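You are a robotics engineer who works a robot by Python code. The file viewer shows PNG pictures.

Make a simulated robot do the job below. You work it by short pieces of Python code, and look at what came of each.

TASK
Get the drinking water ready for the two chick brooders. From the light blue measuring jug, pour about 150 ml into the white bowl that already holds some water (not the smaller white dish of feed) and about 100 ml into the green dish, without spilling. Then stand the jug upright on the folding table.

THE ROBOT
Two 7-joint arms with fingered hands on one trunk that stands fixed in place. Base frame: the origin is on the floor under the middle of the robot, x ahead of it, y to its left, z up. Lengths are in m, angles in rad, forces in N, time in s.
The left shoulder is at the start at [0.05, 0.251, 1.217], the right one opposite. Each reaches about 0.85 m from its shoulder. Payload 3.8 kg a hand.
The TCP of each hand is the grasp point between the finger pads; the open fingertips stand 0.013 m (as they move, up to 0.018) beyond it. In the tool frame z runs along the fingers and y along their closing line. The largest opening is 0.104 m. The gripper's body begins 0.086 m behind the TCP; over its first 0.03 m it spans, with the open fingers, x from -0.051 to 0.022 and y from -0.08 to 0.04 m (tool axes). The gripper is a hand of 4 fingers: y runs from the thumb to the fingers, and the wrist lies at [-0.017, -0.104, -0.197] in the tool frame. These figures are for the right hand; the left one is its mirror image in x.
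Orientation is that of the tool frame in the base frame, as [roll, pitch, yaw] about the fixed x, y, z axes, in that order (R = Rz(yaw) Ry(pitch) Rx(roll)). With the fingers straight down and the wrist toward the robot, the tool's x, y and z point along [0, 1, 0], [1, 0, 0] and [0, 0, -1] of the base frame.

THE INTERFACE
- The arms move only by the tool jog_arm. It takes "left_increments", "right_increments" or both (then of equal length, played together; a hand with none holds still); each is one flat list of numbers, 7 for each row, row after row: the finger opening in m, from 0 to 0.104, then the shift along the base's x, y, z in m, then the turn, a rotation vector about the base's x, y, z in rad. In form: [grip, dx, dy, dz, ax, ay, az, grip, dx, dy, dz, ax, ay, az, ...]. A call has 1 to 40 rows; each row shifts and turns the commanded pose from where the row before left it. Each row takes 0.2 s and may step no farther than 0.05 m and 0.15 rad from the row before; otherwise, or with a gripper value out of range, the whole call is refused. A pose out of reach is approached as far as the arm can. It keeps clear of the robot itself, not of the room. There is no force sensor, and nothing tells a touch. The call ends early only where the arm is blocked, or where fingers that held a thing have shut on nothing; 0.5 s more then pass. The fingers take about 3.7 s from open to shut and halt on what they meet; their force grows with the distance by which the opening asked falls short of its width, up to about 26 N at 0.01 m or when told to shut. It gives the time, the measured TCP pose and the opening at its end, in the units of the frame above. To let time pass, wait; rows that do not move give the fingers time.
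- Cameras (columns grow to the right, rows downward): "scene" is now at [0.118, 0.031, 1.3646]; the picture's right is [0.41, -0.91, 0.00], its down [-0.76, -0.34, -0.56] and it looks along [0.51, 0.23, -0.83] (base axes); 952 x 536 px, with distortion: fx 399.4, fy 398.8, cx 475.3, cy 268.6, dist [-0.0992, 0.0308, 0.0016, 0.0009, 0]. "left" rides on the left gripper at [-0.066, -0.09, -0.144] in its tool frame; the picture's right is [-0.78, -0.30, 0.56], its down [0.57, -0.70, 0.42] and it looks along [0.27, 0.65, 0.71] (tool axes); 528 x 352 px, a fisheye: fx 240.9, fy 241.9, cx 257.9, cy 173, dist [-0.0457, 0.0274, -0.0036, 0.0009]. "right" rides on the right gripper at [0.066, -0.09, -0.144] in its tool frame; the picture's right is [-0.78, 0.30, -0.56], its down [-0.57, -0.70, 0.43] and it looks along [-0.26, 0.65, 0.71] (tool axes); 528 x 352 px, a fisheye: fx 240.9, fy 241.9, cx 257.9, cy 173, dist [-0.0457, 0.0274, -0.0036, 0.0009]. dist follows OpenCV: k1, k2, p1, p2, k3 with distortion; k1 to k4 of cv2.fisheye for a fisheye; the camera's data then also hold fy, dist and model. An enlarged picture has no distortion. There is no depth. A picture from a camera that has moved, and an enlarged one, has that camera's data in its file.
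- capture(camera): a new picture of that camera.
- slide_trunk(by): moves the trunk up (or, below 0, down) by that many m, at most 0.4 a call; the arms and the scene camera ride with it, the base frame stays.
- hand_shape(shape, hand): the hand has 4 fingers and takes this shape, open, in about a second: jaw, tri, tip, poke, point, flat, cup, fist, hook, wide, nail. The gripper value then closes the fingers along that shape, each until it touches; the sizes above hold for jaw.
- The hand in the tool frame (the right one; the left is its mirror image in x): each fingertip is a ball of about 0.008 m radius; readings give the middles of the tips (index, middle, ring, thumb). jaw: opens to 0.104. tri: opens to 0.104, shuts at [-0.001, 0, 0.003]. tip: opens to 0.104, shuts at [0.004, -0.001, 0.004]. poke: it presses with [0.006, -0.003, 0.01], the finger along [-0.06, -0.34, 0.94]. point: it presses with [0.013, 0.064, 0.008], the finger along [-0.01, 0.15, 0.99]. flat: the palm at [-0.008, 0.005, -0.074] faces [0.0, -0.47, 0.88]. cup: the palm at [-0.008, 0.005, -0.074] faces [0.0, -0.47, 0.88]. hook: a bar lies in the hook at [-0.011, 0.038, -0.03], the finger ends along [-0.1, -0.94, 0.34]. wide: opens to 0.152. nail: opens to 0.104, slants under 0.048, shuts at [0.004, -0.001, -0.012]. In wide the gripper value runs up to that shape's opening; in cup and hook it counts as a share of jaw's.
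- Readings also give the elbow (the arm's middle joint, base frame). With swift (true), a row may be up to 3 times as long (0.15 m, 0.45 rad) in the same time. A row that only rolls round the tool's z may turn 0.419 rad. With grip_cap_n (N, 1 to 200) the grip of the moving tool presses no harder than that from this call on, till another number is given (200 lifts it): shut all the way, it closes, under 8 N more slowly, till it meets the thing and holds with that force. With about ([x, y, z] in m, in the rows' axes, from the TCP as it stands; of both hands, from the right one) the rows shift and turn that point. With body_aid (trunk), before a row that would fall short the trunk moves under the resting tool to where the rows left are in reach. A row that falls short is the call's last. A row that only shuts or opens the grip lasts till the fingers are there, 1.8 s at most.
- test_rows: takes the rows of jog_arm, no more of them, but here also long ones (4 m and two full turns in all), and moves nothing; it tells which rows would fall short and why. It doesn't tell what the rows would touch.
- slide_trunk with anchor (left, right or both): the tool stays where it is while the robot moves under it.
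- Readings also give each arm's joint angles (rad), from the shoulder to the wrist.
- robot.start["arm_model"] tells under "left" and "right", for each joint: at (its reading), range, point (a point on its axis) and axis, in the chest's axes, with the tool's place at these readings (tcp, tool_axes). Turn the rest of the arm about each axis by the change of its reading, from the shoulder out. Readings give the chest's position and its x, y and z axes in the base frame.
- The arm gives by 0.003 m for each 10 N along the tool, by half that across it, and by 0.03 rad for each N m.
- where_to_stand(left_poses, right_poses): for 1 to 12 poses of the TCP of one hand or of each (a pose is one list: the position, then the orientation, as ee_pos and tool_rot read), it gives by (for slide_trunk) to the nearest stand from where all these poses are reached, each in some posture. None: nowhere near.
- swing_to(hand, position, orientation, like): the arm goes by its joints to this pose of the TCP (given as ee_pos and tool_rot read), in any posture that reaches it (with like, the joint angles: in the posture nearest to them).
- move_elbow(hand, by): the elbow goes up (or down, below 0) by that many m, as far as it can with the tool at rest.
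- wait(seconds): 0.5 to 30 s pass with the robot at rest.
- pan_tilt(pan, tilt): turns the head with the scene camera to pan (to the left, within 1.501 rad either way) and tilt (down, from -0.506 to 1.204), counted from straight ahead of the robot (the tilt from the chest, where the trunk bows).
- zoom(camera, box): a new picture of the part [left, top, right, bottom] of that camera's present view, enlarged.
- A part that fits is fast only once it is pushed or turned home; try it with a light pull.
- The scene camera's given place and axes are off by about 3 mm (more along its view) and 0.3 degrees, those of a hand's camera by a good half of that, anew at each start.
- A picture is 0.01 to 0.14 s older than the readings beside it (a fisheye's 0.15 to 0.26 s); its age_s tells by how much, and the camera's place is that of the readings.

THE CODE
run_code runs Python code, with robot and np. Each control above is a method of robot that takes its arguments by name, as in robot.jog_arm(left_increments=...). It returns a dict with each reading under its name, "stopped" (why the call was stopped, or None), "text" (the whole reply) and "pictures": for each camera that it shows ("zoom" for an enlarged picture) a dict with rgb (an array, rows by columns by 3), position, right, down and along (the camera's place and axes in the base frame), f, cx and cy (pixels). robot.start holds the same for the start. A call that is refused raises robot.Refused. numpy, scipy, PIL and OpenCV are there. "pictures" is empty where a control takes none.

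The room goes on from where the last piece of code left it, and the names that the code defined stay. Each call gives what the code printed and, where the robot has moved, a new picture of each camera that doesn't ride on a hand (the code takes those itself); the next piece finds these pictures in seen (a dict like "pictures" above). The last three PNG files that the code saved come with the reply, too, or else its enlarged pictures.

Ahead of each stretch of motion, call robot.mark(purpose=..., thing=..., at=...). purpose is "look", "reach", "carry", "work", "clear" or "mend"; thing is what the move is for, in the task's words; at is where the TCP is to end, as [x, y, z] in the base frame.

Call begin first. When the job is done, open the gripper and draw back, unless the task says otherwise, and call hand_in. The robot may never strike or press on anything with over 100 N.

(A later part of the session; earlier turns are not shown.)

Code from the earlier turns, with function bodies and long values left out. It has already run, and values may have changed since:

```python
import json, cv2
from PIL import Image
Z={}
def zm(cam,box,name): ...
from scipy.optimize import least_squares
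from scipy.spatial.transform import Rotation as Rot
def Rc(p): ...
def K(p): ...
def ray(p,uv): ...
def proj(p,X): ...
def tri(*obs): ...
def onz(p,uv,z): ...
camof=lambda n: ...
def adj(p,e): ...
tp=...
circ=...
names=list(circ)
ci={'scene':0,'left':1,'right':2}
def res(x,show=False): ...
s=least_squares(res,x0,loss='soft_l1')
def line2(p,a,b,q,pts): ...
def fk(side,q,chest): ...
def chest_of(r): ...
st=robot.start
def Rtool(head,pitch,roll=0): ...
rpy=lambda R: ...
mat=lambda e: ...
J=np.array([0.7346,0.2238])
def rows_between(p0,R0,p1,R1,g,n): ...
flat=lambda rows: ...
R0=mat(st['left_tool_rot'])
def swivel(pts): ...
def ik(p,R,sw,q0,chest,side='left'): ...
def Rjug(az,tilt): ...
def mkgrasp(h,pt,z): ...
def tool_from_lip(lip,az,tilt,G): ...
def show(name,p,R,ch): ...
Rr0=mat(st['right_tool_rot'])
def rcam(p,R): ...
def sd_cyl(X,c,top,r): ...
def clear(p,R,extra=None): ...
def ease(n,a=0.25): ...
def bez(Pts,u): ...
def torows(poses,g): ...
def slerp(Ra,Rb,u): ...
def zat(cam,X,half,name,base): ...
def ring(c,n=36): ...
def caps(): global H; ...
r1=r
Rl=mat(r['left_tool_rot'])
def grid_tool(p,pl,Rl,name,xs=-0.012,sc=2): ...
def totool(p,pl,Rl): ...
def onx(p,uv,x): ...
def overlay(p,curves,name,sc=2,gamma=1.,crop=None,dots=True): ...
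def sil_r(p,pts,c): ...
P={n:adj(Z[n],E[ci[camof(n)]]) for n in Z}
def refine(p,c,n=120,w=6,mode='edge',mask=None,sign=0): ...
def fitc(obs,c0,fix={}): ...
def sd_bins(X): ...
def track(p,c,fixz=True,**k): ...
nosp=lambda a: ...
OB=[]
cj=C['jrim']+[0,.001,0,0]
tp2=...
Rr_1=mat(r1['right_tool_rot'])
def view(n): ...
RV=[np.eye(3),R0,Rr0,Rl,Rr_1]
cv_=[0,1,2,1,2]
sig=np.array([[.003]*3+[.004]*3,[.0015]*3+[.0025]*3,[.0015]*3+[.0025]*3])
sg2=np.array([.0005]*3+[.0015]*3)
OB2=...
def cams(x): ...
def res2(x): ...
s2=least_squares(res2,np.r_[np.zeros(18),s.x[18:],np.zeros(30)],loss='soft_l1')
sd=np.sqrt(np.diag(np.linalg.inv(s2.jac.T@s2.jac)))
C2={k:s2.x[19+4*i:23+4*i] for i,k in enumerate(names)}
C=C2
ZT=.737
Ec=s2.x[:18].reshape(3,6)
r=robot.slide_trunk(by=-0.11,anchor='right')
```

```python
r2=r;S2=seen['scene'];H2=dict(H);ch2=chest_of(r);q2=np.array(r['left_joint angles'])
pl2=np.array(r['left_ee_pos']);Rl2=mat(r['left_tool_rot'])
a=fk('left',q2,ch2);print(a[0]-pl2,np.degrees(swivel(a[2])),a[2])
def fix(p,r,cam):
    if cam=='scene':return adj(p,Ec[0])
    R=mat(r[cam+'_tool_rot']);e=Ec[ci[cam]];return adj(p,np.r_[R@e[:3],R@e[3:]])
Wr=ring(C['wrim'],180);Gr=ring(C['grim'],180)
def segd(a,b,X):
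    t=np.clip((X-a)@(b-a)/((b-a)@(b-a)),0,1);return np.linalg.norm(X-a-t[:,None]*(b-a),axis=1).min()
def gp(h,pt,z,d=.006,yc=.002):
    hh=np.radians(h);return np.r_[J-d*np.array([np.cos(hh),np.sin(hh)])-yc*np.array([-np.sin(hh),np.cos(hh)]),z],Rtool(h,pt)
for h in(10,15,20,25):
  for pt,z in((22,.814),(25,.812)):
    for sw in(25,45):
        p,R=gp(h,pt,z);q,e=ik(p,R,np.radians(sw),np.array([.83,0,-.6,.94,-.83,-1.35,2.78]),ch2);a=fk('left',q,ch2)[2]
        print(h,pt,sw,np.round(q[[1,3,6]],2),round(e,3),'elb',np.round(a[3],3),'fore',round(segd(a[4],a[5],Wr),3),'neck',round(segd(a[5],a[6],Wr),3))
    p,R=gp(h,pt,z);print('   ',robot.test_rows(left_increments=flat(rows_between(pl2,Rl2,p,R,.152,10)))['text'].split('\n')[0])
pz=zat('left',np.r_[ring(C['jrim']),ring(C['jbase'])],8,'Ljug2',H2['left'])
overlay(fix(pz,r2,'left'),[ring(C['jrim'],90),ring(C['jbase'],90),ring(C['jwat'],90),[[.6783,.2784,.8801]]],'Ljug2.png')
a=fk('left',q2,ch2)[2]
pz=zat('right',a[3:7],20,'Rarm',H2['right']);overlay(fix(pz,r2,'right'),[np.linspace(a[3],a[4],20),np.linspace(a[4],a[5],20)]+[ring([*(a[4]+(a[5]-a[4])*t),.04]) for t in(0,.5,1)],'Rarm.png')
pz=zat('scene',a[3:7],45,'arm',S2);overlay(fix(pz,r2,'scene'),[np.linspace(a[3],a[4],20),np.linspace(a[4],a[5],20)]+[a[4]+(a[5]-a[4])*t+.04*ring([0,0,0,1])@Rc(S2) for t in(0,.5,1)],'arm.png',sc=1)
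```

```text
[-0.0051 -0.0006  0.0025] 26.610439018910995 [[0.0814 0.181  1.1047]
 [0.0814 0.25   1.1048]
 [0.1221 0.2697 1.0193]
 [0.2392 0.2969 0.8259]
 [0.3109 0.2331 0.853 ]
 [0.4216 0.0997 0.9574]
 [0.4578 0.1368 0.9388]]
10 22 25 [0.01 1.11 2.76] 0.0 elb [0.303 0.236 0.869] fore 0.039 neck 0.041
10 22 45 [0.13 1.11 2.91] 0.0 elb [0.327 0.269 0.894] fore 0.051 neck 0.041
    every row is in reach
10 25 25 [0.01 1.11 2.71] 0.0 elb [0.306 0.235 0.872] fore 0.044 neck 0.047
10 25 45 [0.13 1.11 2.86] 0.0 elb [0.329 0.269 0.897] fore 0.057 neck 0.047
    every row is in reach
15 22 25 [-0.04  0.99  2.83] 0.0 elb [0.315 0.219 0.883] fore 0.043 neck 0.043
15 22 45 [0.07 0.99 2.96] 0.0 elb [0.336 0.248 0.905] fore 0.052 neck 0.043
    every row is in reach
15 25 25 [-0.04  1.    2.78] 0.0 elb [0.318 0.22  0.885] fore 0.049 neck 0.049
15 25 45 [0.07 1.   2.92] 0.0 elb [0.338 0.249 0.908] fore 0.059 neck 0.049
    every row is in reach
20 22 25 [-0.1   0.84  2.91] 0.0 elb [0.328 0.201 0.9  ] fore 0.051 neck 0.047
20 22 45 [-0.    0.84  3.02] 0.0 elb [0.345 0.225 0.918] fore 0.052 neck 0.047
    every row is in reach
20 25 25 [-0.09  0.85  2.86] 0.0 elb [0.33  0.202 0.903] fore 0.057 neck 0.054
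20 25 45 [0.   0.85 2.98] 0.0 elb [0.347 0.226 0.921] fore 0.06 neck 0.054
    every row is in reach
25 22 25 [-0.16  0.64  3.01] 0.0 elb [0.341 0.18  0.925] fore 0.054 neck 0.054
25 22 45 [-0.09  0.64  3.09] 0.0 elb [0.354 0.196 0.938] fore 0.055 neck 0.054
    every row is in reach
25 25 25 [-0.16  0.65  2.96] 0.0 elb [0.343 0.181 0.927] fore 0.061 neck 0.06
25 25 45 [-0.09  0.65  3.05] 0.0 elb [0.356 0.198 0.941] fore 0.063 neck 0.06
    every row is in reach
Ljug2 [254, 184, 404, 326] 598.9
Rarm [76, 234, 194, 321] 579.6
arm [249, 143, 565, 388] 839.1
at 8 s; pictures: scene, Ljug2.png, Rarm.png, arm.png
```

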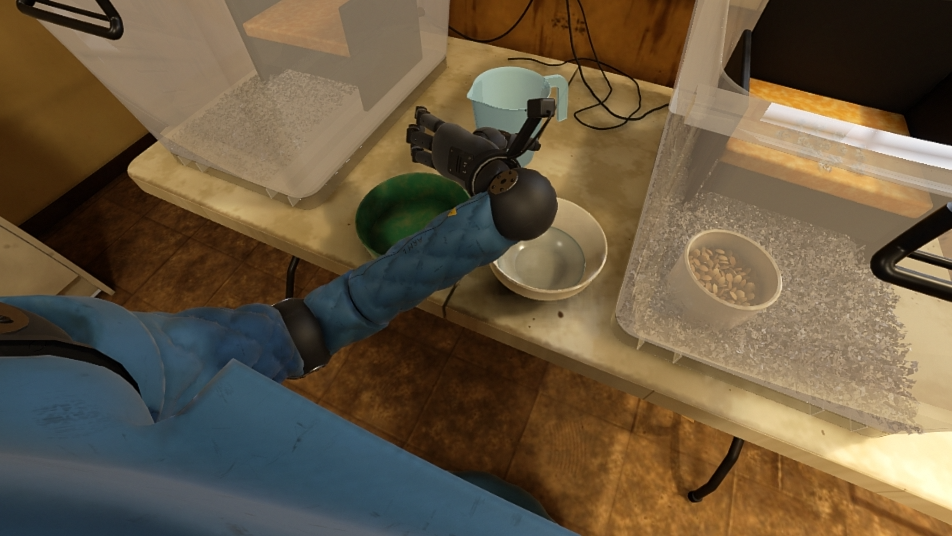

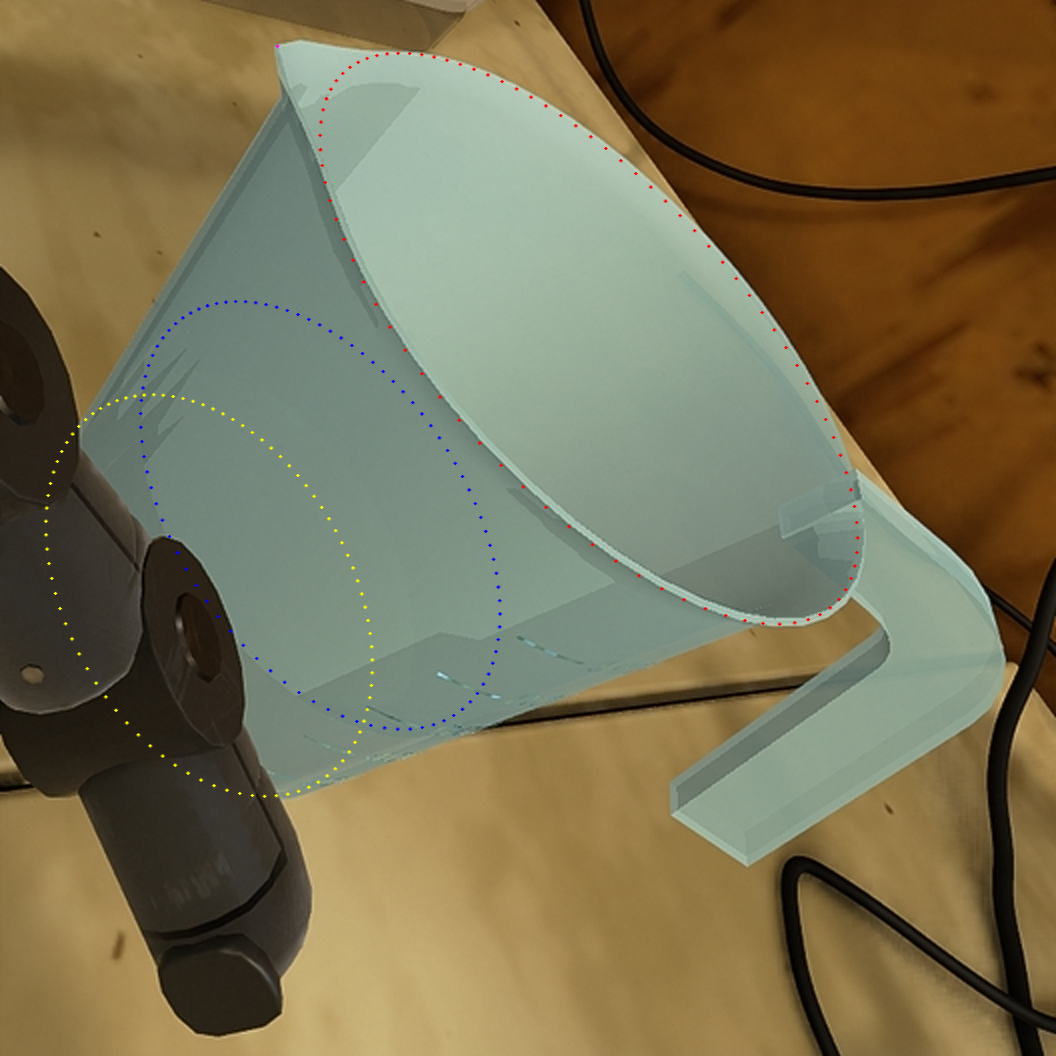

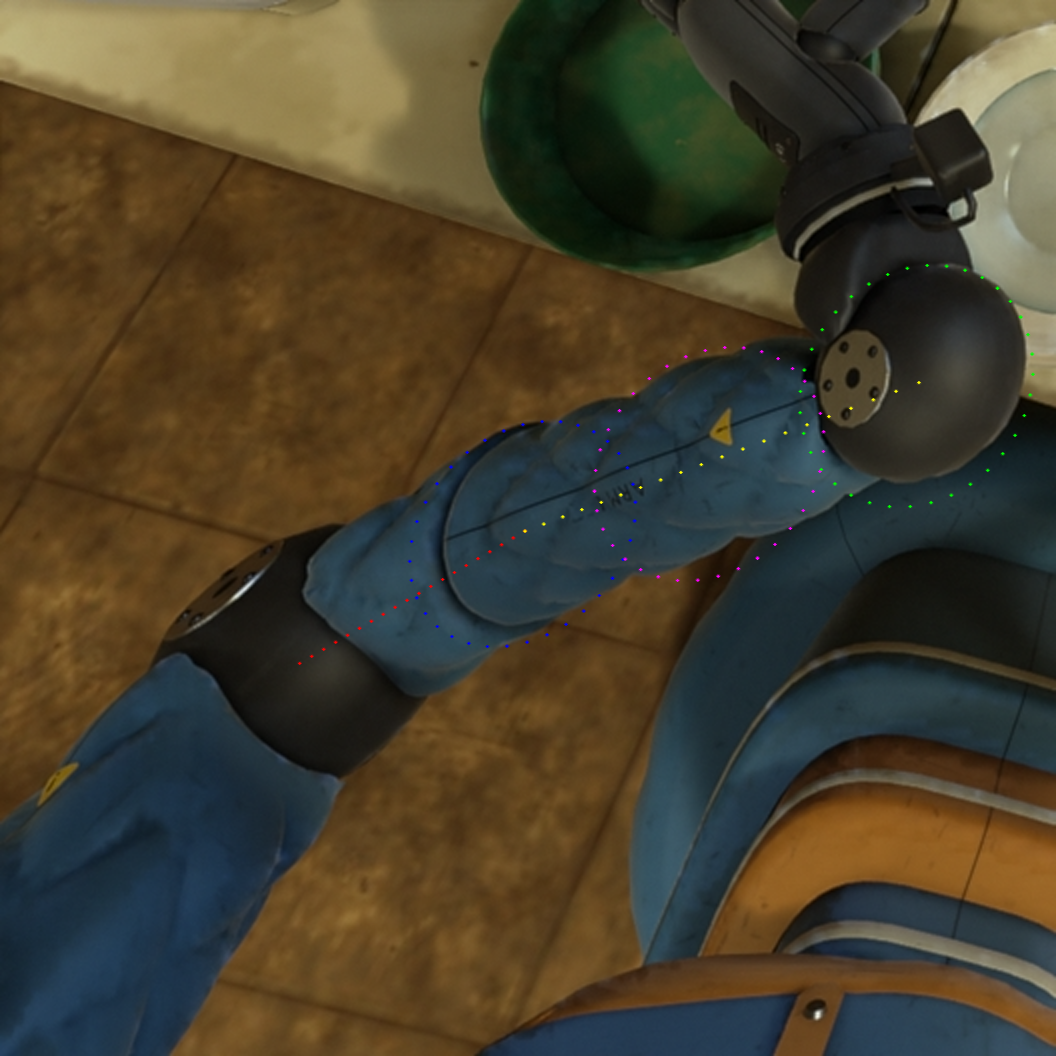

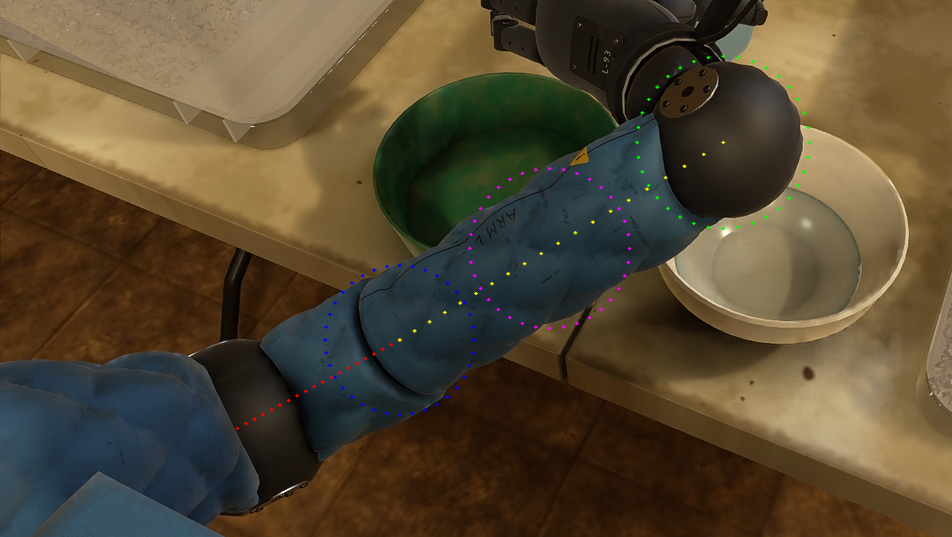

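```python
J=np.array([.7347,.2238])
def cap(a,b,r,n=4):return [[*x,r] for x in np.linspace(a,b,n)]
FW=cap([-.0146,.083,-.0155],[-.014,.076,-.035],.01,2)+cap([-.014,.065,-.055],[-.012,.03,-.08],.011,4)+cap([.011,.084,-.013],[.011,.072,-.065],.01)+cap([.0375,.083,-.0165],[.036,.068,-.06],.01)+cap([.036,.068,-.06],[.035,.03,-.08],.011)+cap([0,-.083,-.014],[0,-.064,-.023],.009,2)+cap([0,-.064,-.023],[-.002,-.044,-.053],.011,3)
BODY=cap([-.002,-.038,-.062],[-.002,-.026,-.085],.014,3)+sum([cap([x,.018,-.09],[x,-.04,-.125],.017,5) for x in(-.008,.012,.034)],[])
ax_=np.array([0,.602,.799]);W_=np.array([.016,-.104,-.198])
HS=np.array(FW+BODY+cap(W_,W_+.055*ax_,.037,4)+[[*(W_+.075*ax_+.03*(np.cos(t)*np.array([1,0,0])+np.sin(t)*np.cross(ax_,[1,0,0]))),.012] for t in np.arange(0,6.28,.4)])
def sd_ring(X,c):return np.hypot(np.linalg.norm(X[:,:2]-c[:2],axis=1)-c[3],X[:,2]-c[2])
def jug_r(u,th):
    t=np.abs((th+np.pi)%(2*np.pi)-np.pi);k=u/.143
    return .0505+.0105*k+.003*np.clip((k-.92)/.08,0,1)+(.009*k+.006*np.clip((k-.92)/.08,0,1))*np.clip(1-t/1.0,0,1)**2
uu,tt=np.meshgrid(np.r_[np.linspace(0,.13,27),.135,.139,.143],np.linspace(-np.pi,np.pi,120,endpoint=False));rr_=jug_r(uu,tt)
JP=np.c_[(rr_*np.cos(tt)).ravel(),(rr_*np.sin(tt)).ravel(),uu.ravel()]
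JH=np.r_[np.linspace([-.06,0,.135],[-.12,0,.135],12),np.linspace([-.122,0,.135],[-.122,0,.05],14),np.linspace([-.102,0,.12],[-.102,0,.05],14)]
JW=np.r_[JP,JH]@Rjug(136,0).T+np.r_[J,ZT]
from scipy.spatial import cKDTree
T=cKDTree(JW)
pg,Rg=gp(20,23,.815,d=.006,yc=.001)
pB=pg-.03*Rg[:,2]
U=ease(10,.35)
PL=[(bez([pl2,pg-.085*Rg[:,2]+[0,0,.003],pB],u),slerp(Rl2,Rg,u)) for u in U]
for p,R in PL+[(pg-t*Rg[:,2],Rg) for t in(.02,.01,0)]:
    X=p+HS[:,:3]@R.T;dj=T.query(X)[0]-HS[:,3];dw=sd_ring(X,C['wrim'])-HS[:,3]
    print(p,'jug',dj.min().round(4),HS[dj.argmin()],'white',dw.min().round(4),'green',(sd_ring(X,C['grim'])-HS[:,3]).min().round(4),clear(p,R)[:2])
```

```text
[0.6    0.2234 0.8868] jug 0.0893 [ 0.    -0.064 -0.023  0.011] white 0.0693 green 0.0593 [0.084  0.1445]
[0.6033 0.2217 0.8847] jug 0.0863 [ 0.    -0.064 -0.023  0.011] white 0.0684 green 0.0568 [0.0812 0.1466]
[0.6125 0.2174 0.8789] jug 0.0777 [-0.0146  0.083  -0.0155  0.01  ] white 0.0608 green 0.05 [0.0739 0.1518]
[0.6256 0.2123 0.8708] jug 0.0645 [-0.0146  0.083  -0.0155  0.01  ] white 0.0511 green 0.0415 [0.0645 0.1582]
[0.6399 0.2082 0.8622] jug 0.0514 [-0.0146  0.083  -0.0155  0.01  ] white 0.0412 green 0.0351 [0.0558 0.1639]
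[0.6538 0.2057 0.854 ] jug 0.04 [-0.0146  0.083  -0.0155  0.01  ] white 0.0329 green 0.0332 [0.0488 0.1679]
[0.6675 0.2049 0.8462] jug 0.0311 [-0.0146  0.083  -0.0155  0.01  ] white 0.0251 green 0.0321 [0.0436 0.1703]
[0.6808 0.2058 0.8387] jug 0.0258 [-0.0146  0.083  -0.0155  0.01  ] white 0.0199 green 0.0311 [0.0401 0.1712]
[0.6926 0.208  0.8324] jug 0.0218 [-0.0146  0.083  -0.0155  0.01  ] white 0.0111 green 0.0316 [0.0386 0.1705]
[0.7006 0.2104 0.8282] jug 0.0178 [-0.0146  0.083  -0.0155  0.01  ] white 0.008 green 0.0339 [0.0383 0.1693]
[0.7035 0.2114 0.8267] jug 0.0162 [ 0.    -0.064 -0.023  0.011] white 0.0076 green 0.035 [0.0384 0.1687]
[0.7121 0.2145 0.8228] jug 0.0109 [ 0.    -0.064 -0.023  0.011] white 0.0104 green 0.04 [0.0419 0.1659]
[0.7208 0.2177 0.8189] jug 0.0055 [-0.001 -0.054 -0.038  0.011] white 0.0134 green 0.0462 [0.0454 0.1631]
[0.7294 0.2208 0.815 ] jug -0.0 [-0.001 -0.054 -0.038  0.011] white 0.0141 green 0.0531 [0.0489 0.1603]
at 8 s; pictures: none, as the robot has not moved
```

```python
pg,Rg=gp(20,23,.815,d=.006,yc=.003)
pB=pg-.025*Rg[:,2]+[0,0,.004]
PL=[(bez([pl2,pg-.085*Rg[:,2]+[0,0,.008],pB],u),slerp(Rl2,Rg,u)) for u in U]
robot.mark(purpose='reach',thing='light blue measuring jug',at=[float(v) for v in pg])
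r=robot.jog_arm(left_increments=flat(torows(PL,.152)));print(r['text']);caps()
def pose(r):return np.array(r['left_ee_pos']),mat(r['left_tool_rot'])
print(pose(r)[0]-pB,Rot.from_matrix(pose(r)[1]@Rg.T).as_rotvec())
Sx=robot.capture(camera='scene')['pictures']['scene']
zat('right',np.r_[ring(C['jrim']),ring(C['jbase']),[[.6,.1,.85]]],15,'Rg',H['right']);zat('scene',np.r_[ring(C['jrim']),ring(C['wrim'])],10,'g',Sx);
```

```text
10 rows; max step 0.0173 0.0332
time: 10.9
left_ee_pos: [0.7082, 0.2127, 0.8283]
left_tool_rot: [3.129, 1.171, -2.801]
left_width: 0.1507
left_shape: wide
left_fingertips: [[-0.0146, 0.0831, -0.0155], [0.0112, 0.0844, -0.0132], [0.0375, 0.0827, -0.0165], [0.0009, -0.0829, -0.0139]]
left_joint angles: [0.941, -0.021, -0.773, 1.058, -0.771, -1.731, 2.845]
left_elbow: [0.3227, 0.2233, 0.8921]
right_ee_pos: [0.5391, 0.0263, 1.2665]
right_tool_rot: [-2.786, -0.266, 1.375]
right_width: 0.1039
right_shape: jaw
right_fingertips: [[0.0119, 0.0594, 0.0032], [-0.0113, 0.0602, 0.0043], [-0.0346, 0.0605, -0.0001], [-0.001, -0.0601, 0.0007]]
right_joint angles: [2.292, -0.003, -1.114, 0.836, 1.553, -1.897, 1.171]
right_elbow: [0.349, -0.2229, 1.2881]
left joints allow a turn about the tool's z of: [3.84, -0.698]
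trunk travel left (down, up): [-0.259, 0.497]
chest position: [0.0676, 0.0007, 1.1081]
chest axes: [[0.9856, 0.0, -0.1691], [0.0, 1.0, -0.0001], [0.1691, 0.0001, 0.9856]]
head pan, tilt: [0.422, 0.977]
[-0.0003  0.0016 -0.0005] [0.0052 0.0001 0.0031]
Rg [139, 101, 218, 221] 936.6
g [462, 60, 617, 307] 836.3
at 11 s; pictures: scene, right.png, Rg.png, g.png
```

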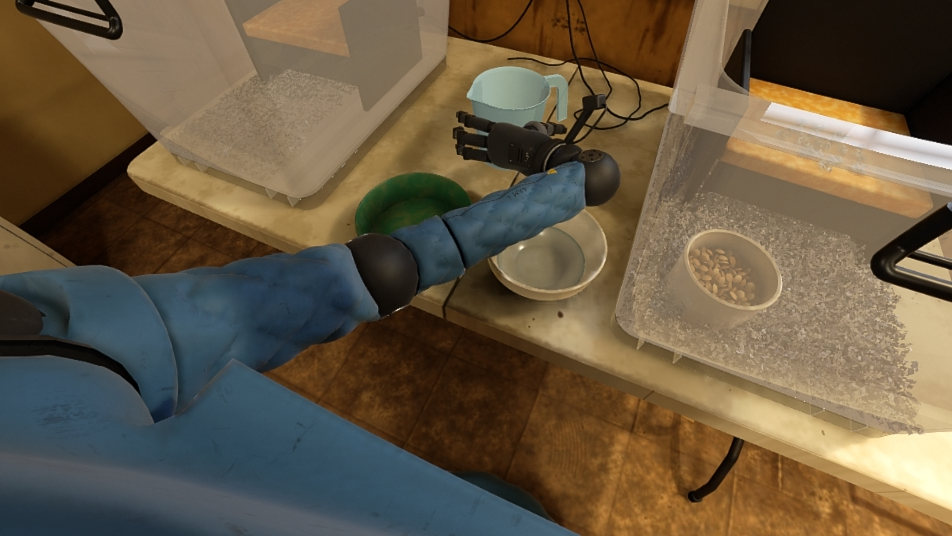

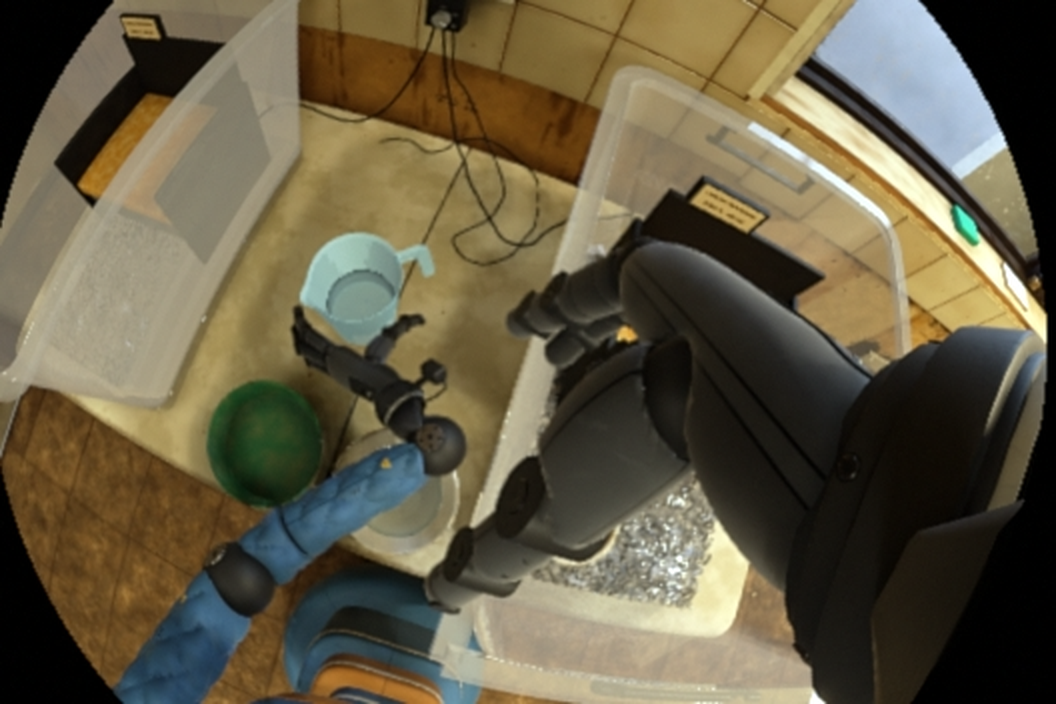

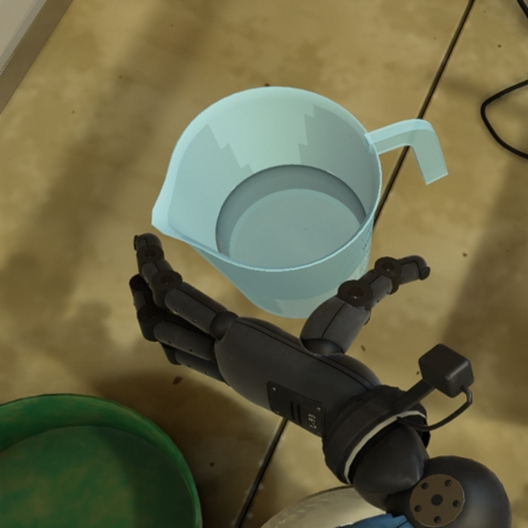

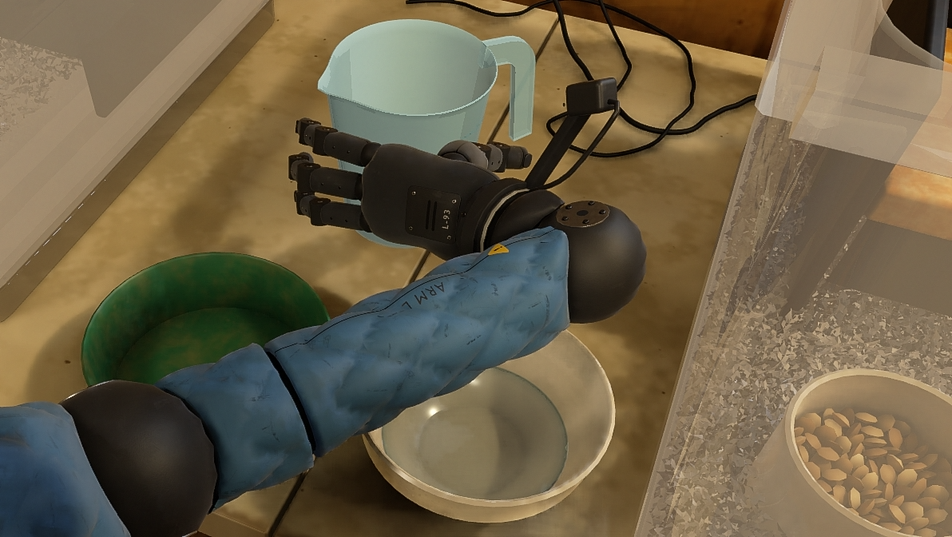

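```python
pg,Rg=gp(20,23,.814,d=.005,yc=.003)
pc,Rc_=pose(r)
PL=[(pc+(pg-pc)*u,slerp(Rc_,Rg,u)) for u in ease(4,.5)]
rows=torows(PL,.152)+[[.152,0,0,0,0,0,0],[.08,0,0,0,0,0,0],[.08,0,0,0,0,0,0]]
r=robot.jog_arm(left_increments=flat(rows))
def brief(r):
    print('\n'.join(l for l in r['text'].split('\n') if not l.startswith(('right','head','trunk','chest axes'))),'\nright',r['right_ee_pos'])
brief(r);caps()
Sx=robot.capture(camera='scene')['pictures']['scene']
zat('right',np.r_[ring(C['jrim']),ring(C['jbase'])],16,'Rg',H['right']);zat('scene',np.r_[ring(C['jrim']),ring(C['jbase'])],12,'g',Sx);
cur=[ring(C['jrim'],90),ring(C['jbase'],90),[[.6783,.2784,.8801]]]
overlay(fix(Z['Rg'],r,'right'),cur,'Rg.png');overlay(fix(Z['g'],r,'scene'),cur,'g.png',sc=1);overlay(fix(H['left'],r,'left'),cur,'left.png')
```

```text
4 rows; max step 0.0098 0.0021
time: 13.9
left_ee_pos: [0.7317, 0.2185, 0.8154]
left_tool_rot: [-3.132, 1.176, -2.78]
left_width: 0.0936
left_shape: wide
left_fingertips: [[-0.0119, 0.0588, 0.002], [0.0107, 0.054, 0.0037], [0.0339, 0.0526, 0.0016], [0.0009, -0.0597, 0.0008]]
left_joint angles: [1.038, -0.021, -0.881, 0.873, -0.63, -1.669, 2.965]
left_elbow: [0.3417, 0.2198, 0.9137]
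left joints allow a turn about the tool's z of: [3.665, -0.524]
chest position: [0.0673, 0.0005, 1.1078] 
right [0.5386, 0.0265, 1.2664]
Rg [138, 100, 219, 189] 1258.6
g [460, 57, 563, 186] 1574.4
at 14 s; pictures: scene, Rg.png, g.png, left.png
```

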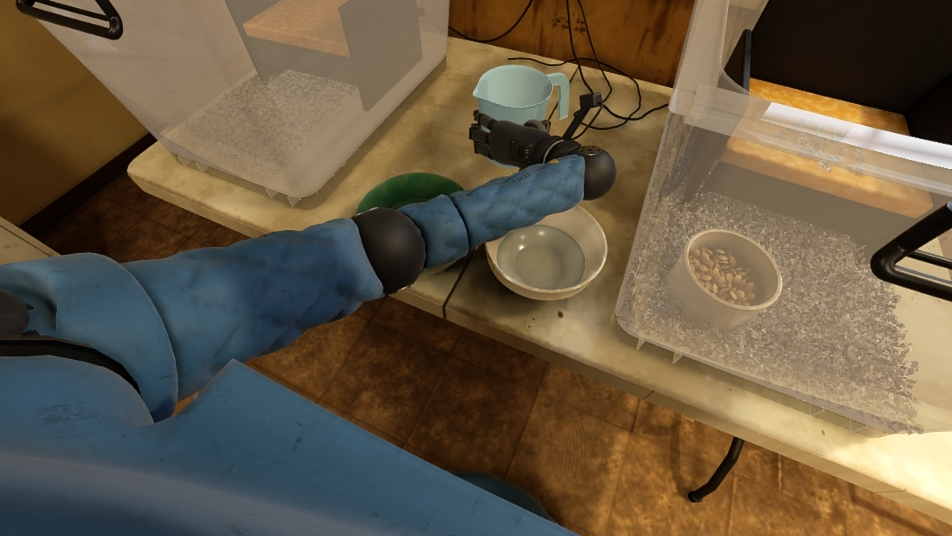

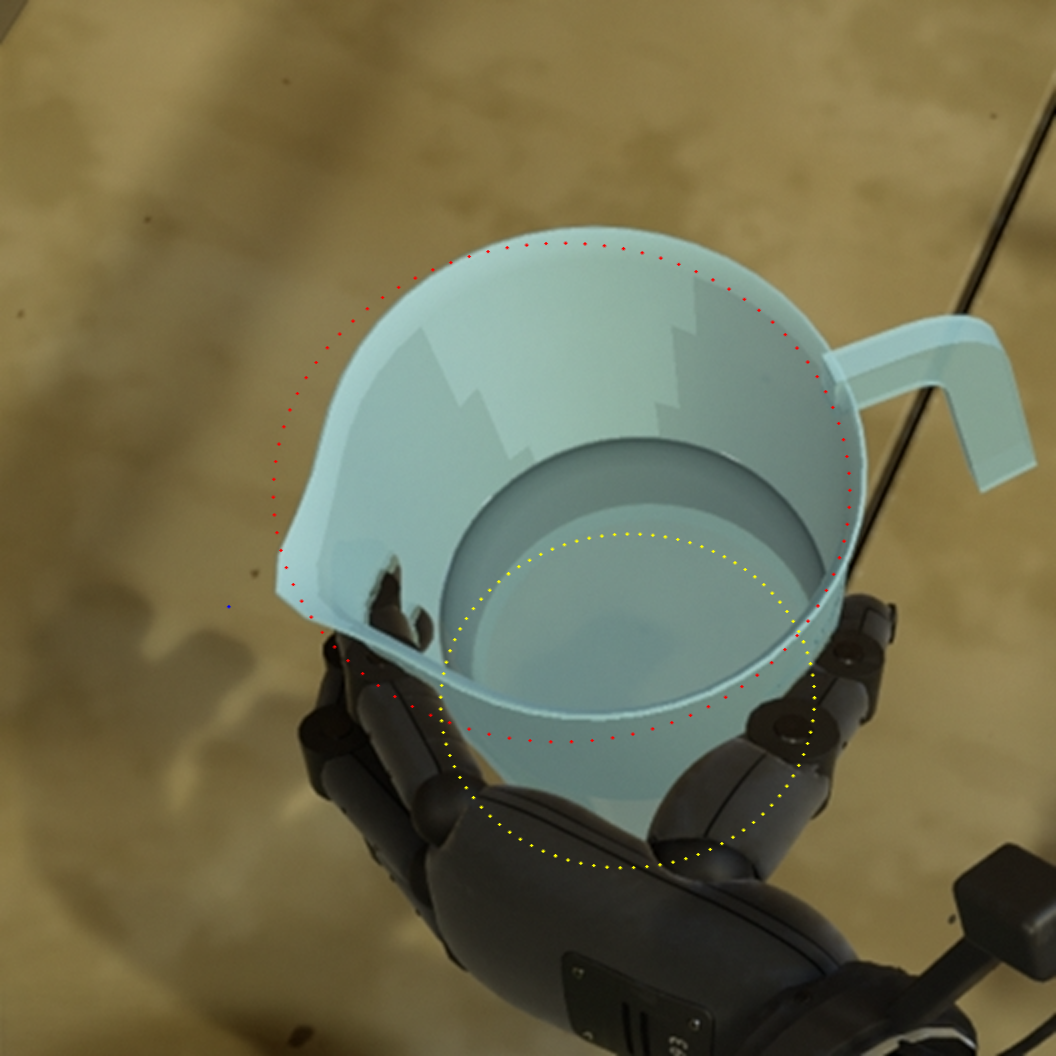

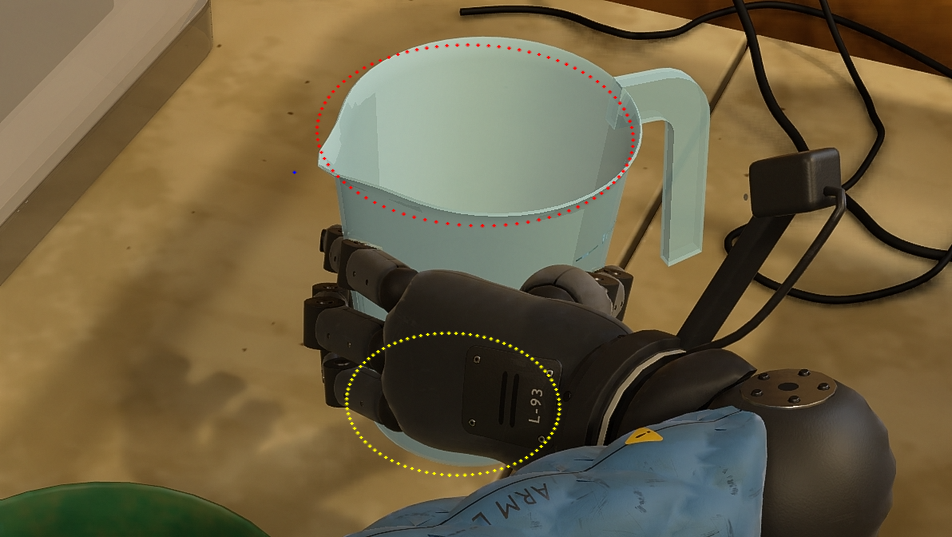

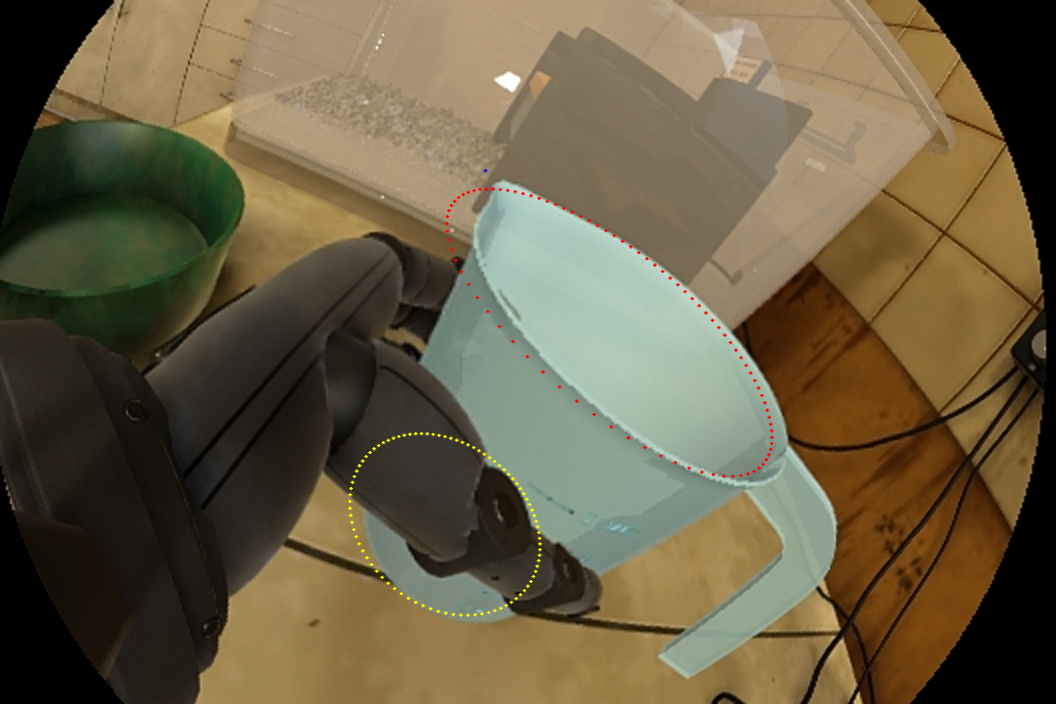

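```python
r3=r;H3=dict(H);Z['Rg3']=Z['Rg'];Z['g3']=Z['g']
def rect(p,z,c,half=.1,n=800):
    g=np.linspace(half,-half,n);xx,yy=np.meshgrid(g,g,indexing='ij');X=np.c_[xx.ravel()+c[0],yy.ravel()+c[1],np.full(n*n,z)]
    u=proj(p,X).reshape(n,n,2).astype(np.float32);return cv2.remap(p['rgb'],u[...,0],u[...,1],cv2.INTER_CUBIC)
def rect_draw(p,z,c,rad,half=.1,n=700):
    im=rect(p,z,c,half,n)
    for t in np.arange(0,6.283,.07):cv2.circle(im,(int(n/2+rad/half*n/2*np.cos(t)),int(n/2+rad/half*n/2*np.sin(t))),1,(255,0,0),-1)
    return im
A=[rect_draw(p,.8802,J,.0642) for p in(fix(Z['Rjug1'],r1,'right'),fix(Z['Rg3'],r,'right'),fix(Z['jug2'],r1,'scene'),fix(Z['g3'],r,'scene'))]
Image.fromarray(np.vstack([np.hstack(A[:2]),np.hstack(A[2:])])).save('rect.png')
A=[rect_draw(p,.7918,J,.052) for p in(fix(Z['Rjug1'],r1,'right'),fix(Z['Rg3'],r,'right'))]
Image.fromarray(np.hstack(A)).save('rect2.png')
zm('left',[200,70,430,345],'Lg3');
```

```text
Lg3 {'position': array([0.6611, 0.0969, 0.932 ]), 'right': array([0.8658, 0.0037, 0.5002]), 'down': array([ 0.402 , -0.6004, -0.6913]), 'along': array([ 0.2978,  0.7996, -0.5214]), 'f': 301.1, 'cx': 132.7, 'cy': 174.7, 'age_s': 0.216} (528, 528, 3)
at 14 s; pictures: rect.png, rect2.png, Lg3.png
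```

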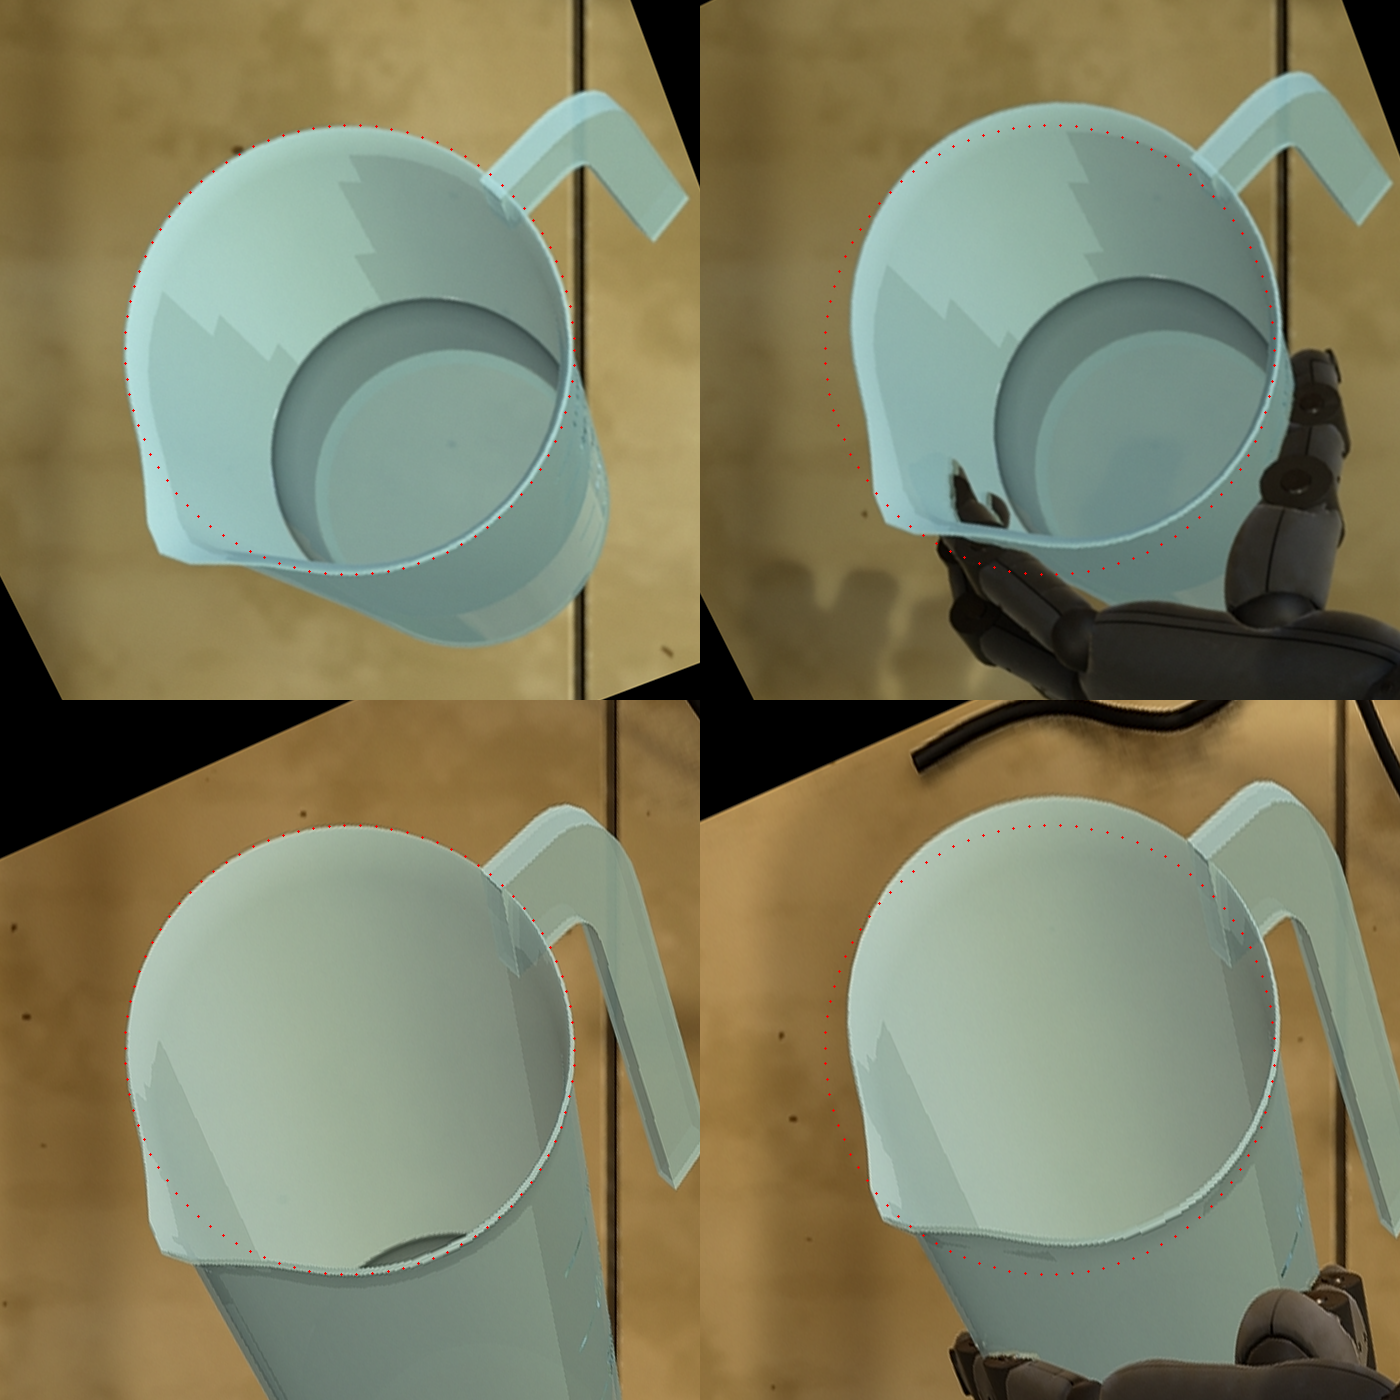

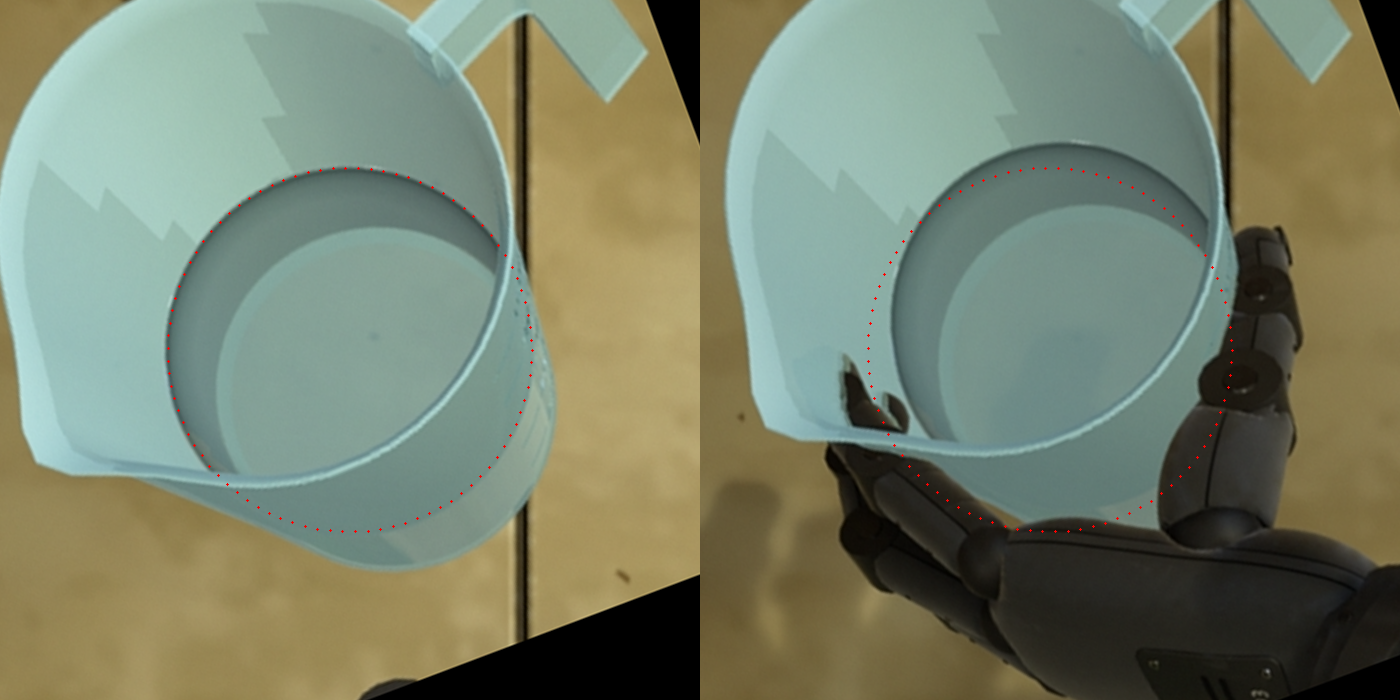

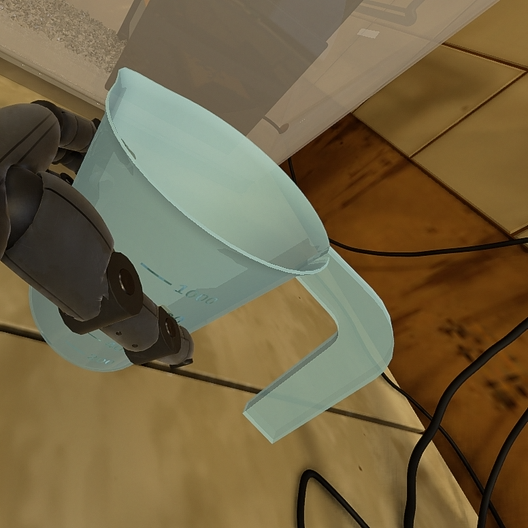

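```python
def on_cone(p,uv,c,rf,far=False):
    d=ray(p,uv)[0];ts=np.arange(.05,1.2,.0001);X=p['position']+ts[:,None]*d
    f=np.linalg.norm(X[:,:2]-c,axis=1)-rf(X[:,2]-ZT);i=np.where(f<0)[0];return X[i[-1] if far else i[0]]
Pm=fix(Z['marks'],st,'scene');Pj=fix(Z['jug2'],st,'scene')
print('silhouette right',sil_r(Pm,[(612,80),(588,175),(565,262),(540,355),(515,448),(494,528)],J))
PL2=fix(Z['Ljug2'],r2,'left');print('sil L2',sil_r(PL2,np.array([(750,632),(650,668),(520,715),(400,758),(300,794)])/2,J))
def on_plane(p,uv,X0,n):
    d=ray(p,uv);t=((X0-p['position'])@n)/(d@n);return p['position']+d*t[:,None]
Rj0=Rjug(136,0);pj0=np.r_[J,ZT]
print('ridge',(on_plane(PL2,np.array([(277,46),(283,92),(240,165),(180,263),(130,345),(85,418)])/2,pj0,Rj0[:,1])-pj0)@Rj0)
print('ridge sil',sil_r(PL2,np.array([(283,92),(240,165),(180,263),(130,345),(85,418)])/2,J))
rf=lambda u:.0507+.075*u
for uv in[(500,258),(483,341),(463,424),(447,501)]:print(on_cone(Pm,uv,J,rf))
print(on_cone(Pj,(503,463),J,rf))
Pr=fix(Z['Rjug1'],r1,'right');Pr0=fix(Z['Rjug'],st,'right');Pl0=fix(Z['Ljug'],st,'left')
ob=[(p,refine(p,C['jwat'],sign=1,w=5,mask=m)) for p,m in((Pr,lambda a:a<100 or a>310),(Pr0,lambda a:a<100 or a>330),(Pl0,lambda a:a<30 or a>295),(Pj,lambda a:0<a<35))]
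print(fitc(ob,C['jwat']),[fitc([o],C['jwat'],{0:J[0],1:J[1]}) for o in ob[:3]])
print('near water line',fitc([(Pj,np.array([(346,410),(380,423),(430,429),(470,425),(499,414),(390,252),(425,249),(470,257)]))],C['jwat'],{0:J[0],1:J[1]}))
u=refine(Pr,C['jwat'],sign=1,w=9,mask=lambda a:60<a<165);X=onz(Pr,u,.7915)[:,:2]-J;print(np.c_[np.degrees(np.arctan2(X[:,1],X[:,0])),np.linalg.norm(X,axis=1)*1000][::2].round(1).tolist())
```

```text
silhouette right [[0.0601 0.8601]
 [0.0589 0.8379]
 [0.0574 0.8166]
 [0.0558 0.7927]
 [0.054  0.7676]
 [0.0525 0.745 ]]
sil L2 [[0.0623 0.867 ]
 [0.0605 0.8443]
 [0.0577 0.8102]
 [0.0546 0.7728]
 [0.0516 0.7361]]
ridge [[0.0783 0.     0.1431]
 [0.0709 0.     0.1351]
 [0.067  0.     0.1129]
 [0.0617 0.     0.0795]
 [0.0567 0.     0.0482]
 [0.0518 0.     0.017 ]]
ridge sil [[0.0706 0.8682]
 [0.0666 0.845 ]
 [0.0612 0.8099]
 [0.056  0.7769]
 [0.051  0.7443]]
[0.7081 0.1713 0.8468]
[0.7095 0.1723 0.8256]
[0.7102 0.1738 0.8037]
[0.7116 0.1749 0.782 ]
[0.7113 0.1769 0.7604]
(array([0.7349, 0.2234, 0.7925, 0.0515]), np.float64(0.30975953529179673)) [(array([0.7347, 0.2238, 0.7927, 0.0518]), np.float64(0.13850184497339948)), (array([0.7347, 0.2238, 0.79  , 0.0526]), np.float64(0.17233737568735086)), (array([0.7347, 0.2238, 0.7918, 0.0525]), np.float64(0.06038452395954602))]
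near water line (array([0.7347, 0.2238, 0.7908, 0.0529]), np.float64(0.09207055043210927))
[[63.2, 52.5], [69.3, 52.7], [75.3, 52.6], [81.4, 52.7], [87.4, 52.9], [93.5, 52.8], [99.6, 52.6], [105.6, 52.9], [111.7, 53.0], [117.7, 53.0], [123.7, 53.1], [129.8, 52.9], [135.5, 49.1], [148.1, 56.3], [154.0, 55.4], [160.0, 55.6]]
at 14 s; pictures: none, as the robot has not moved
```

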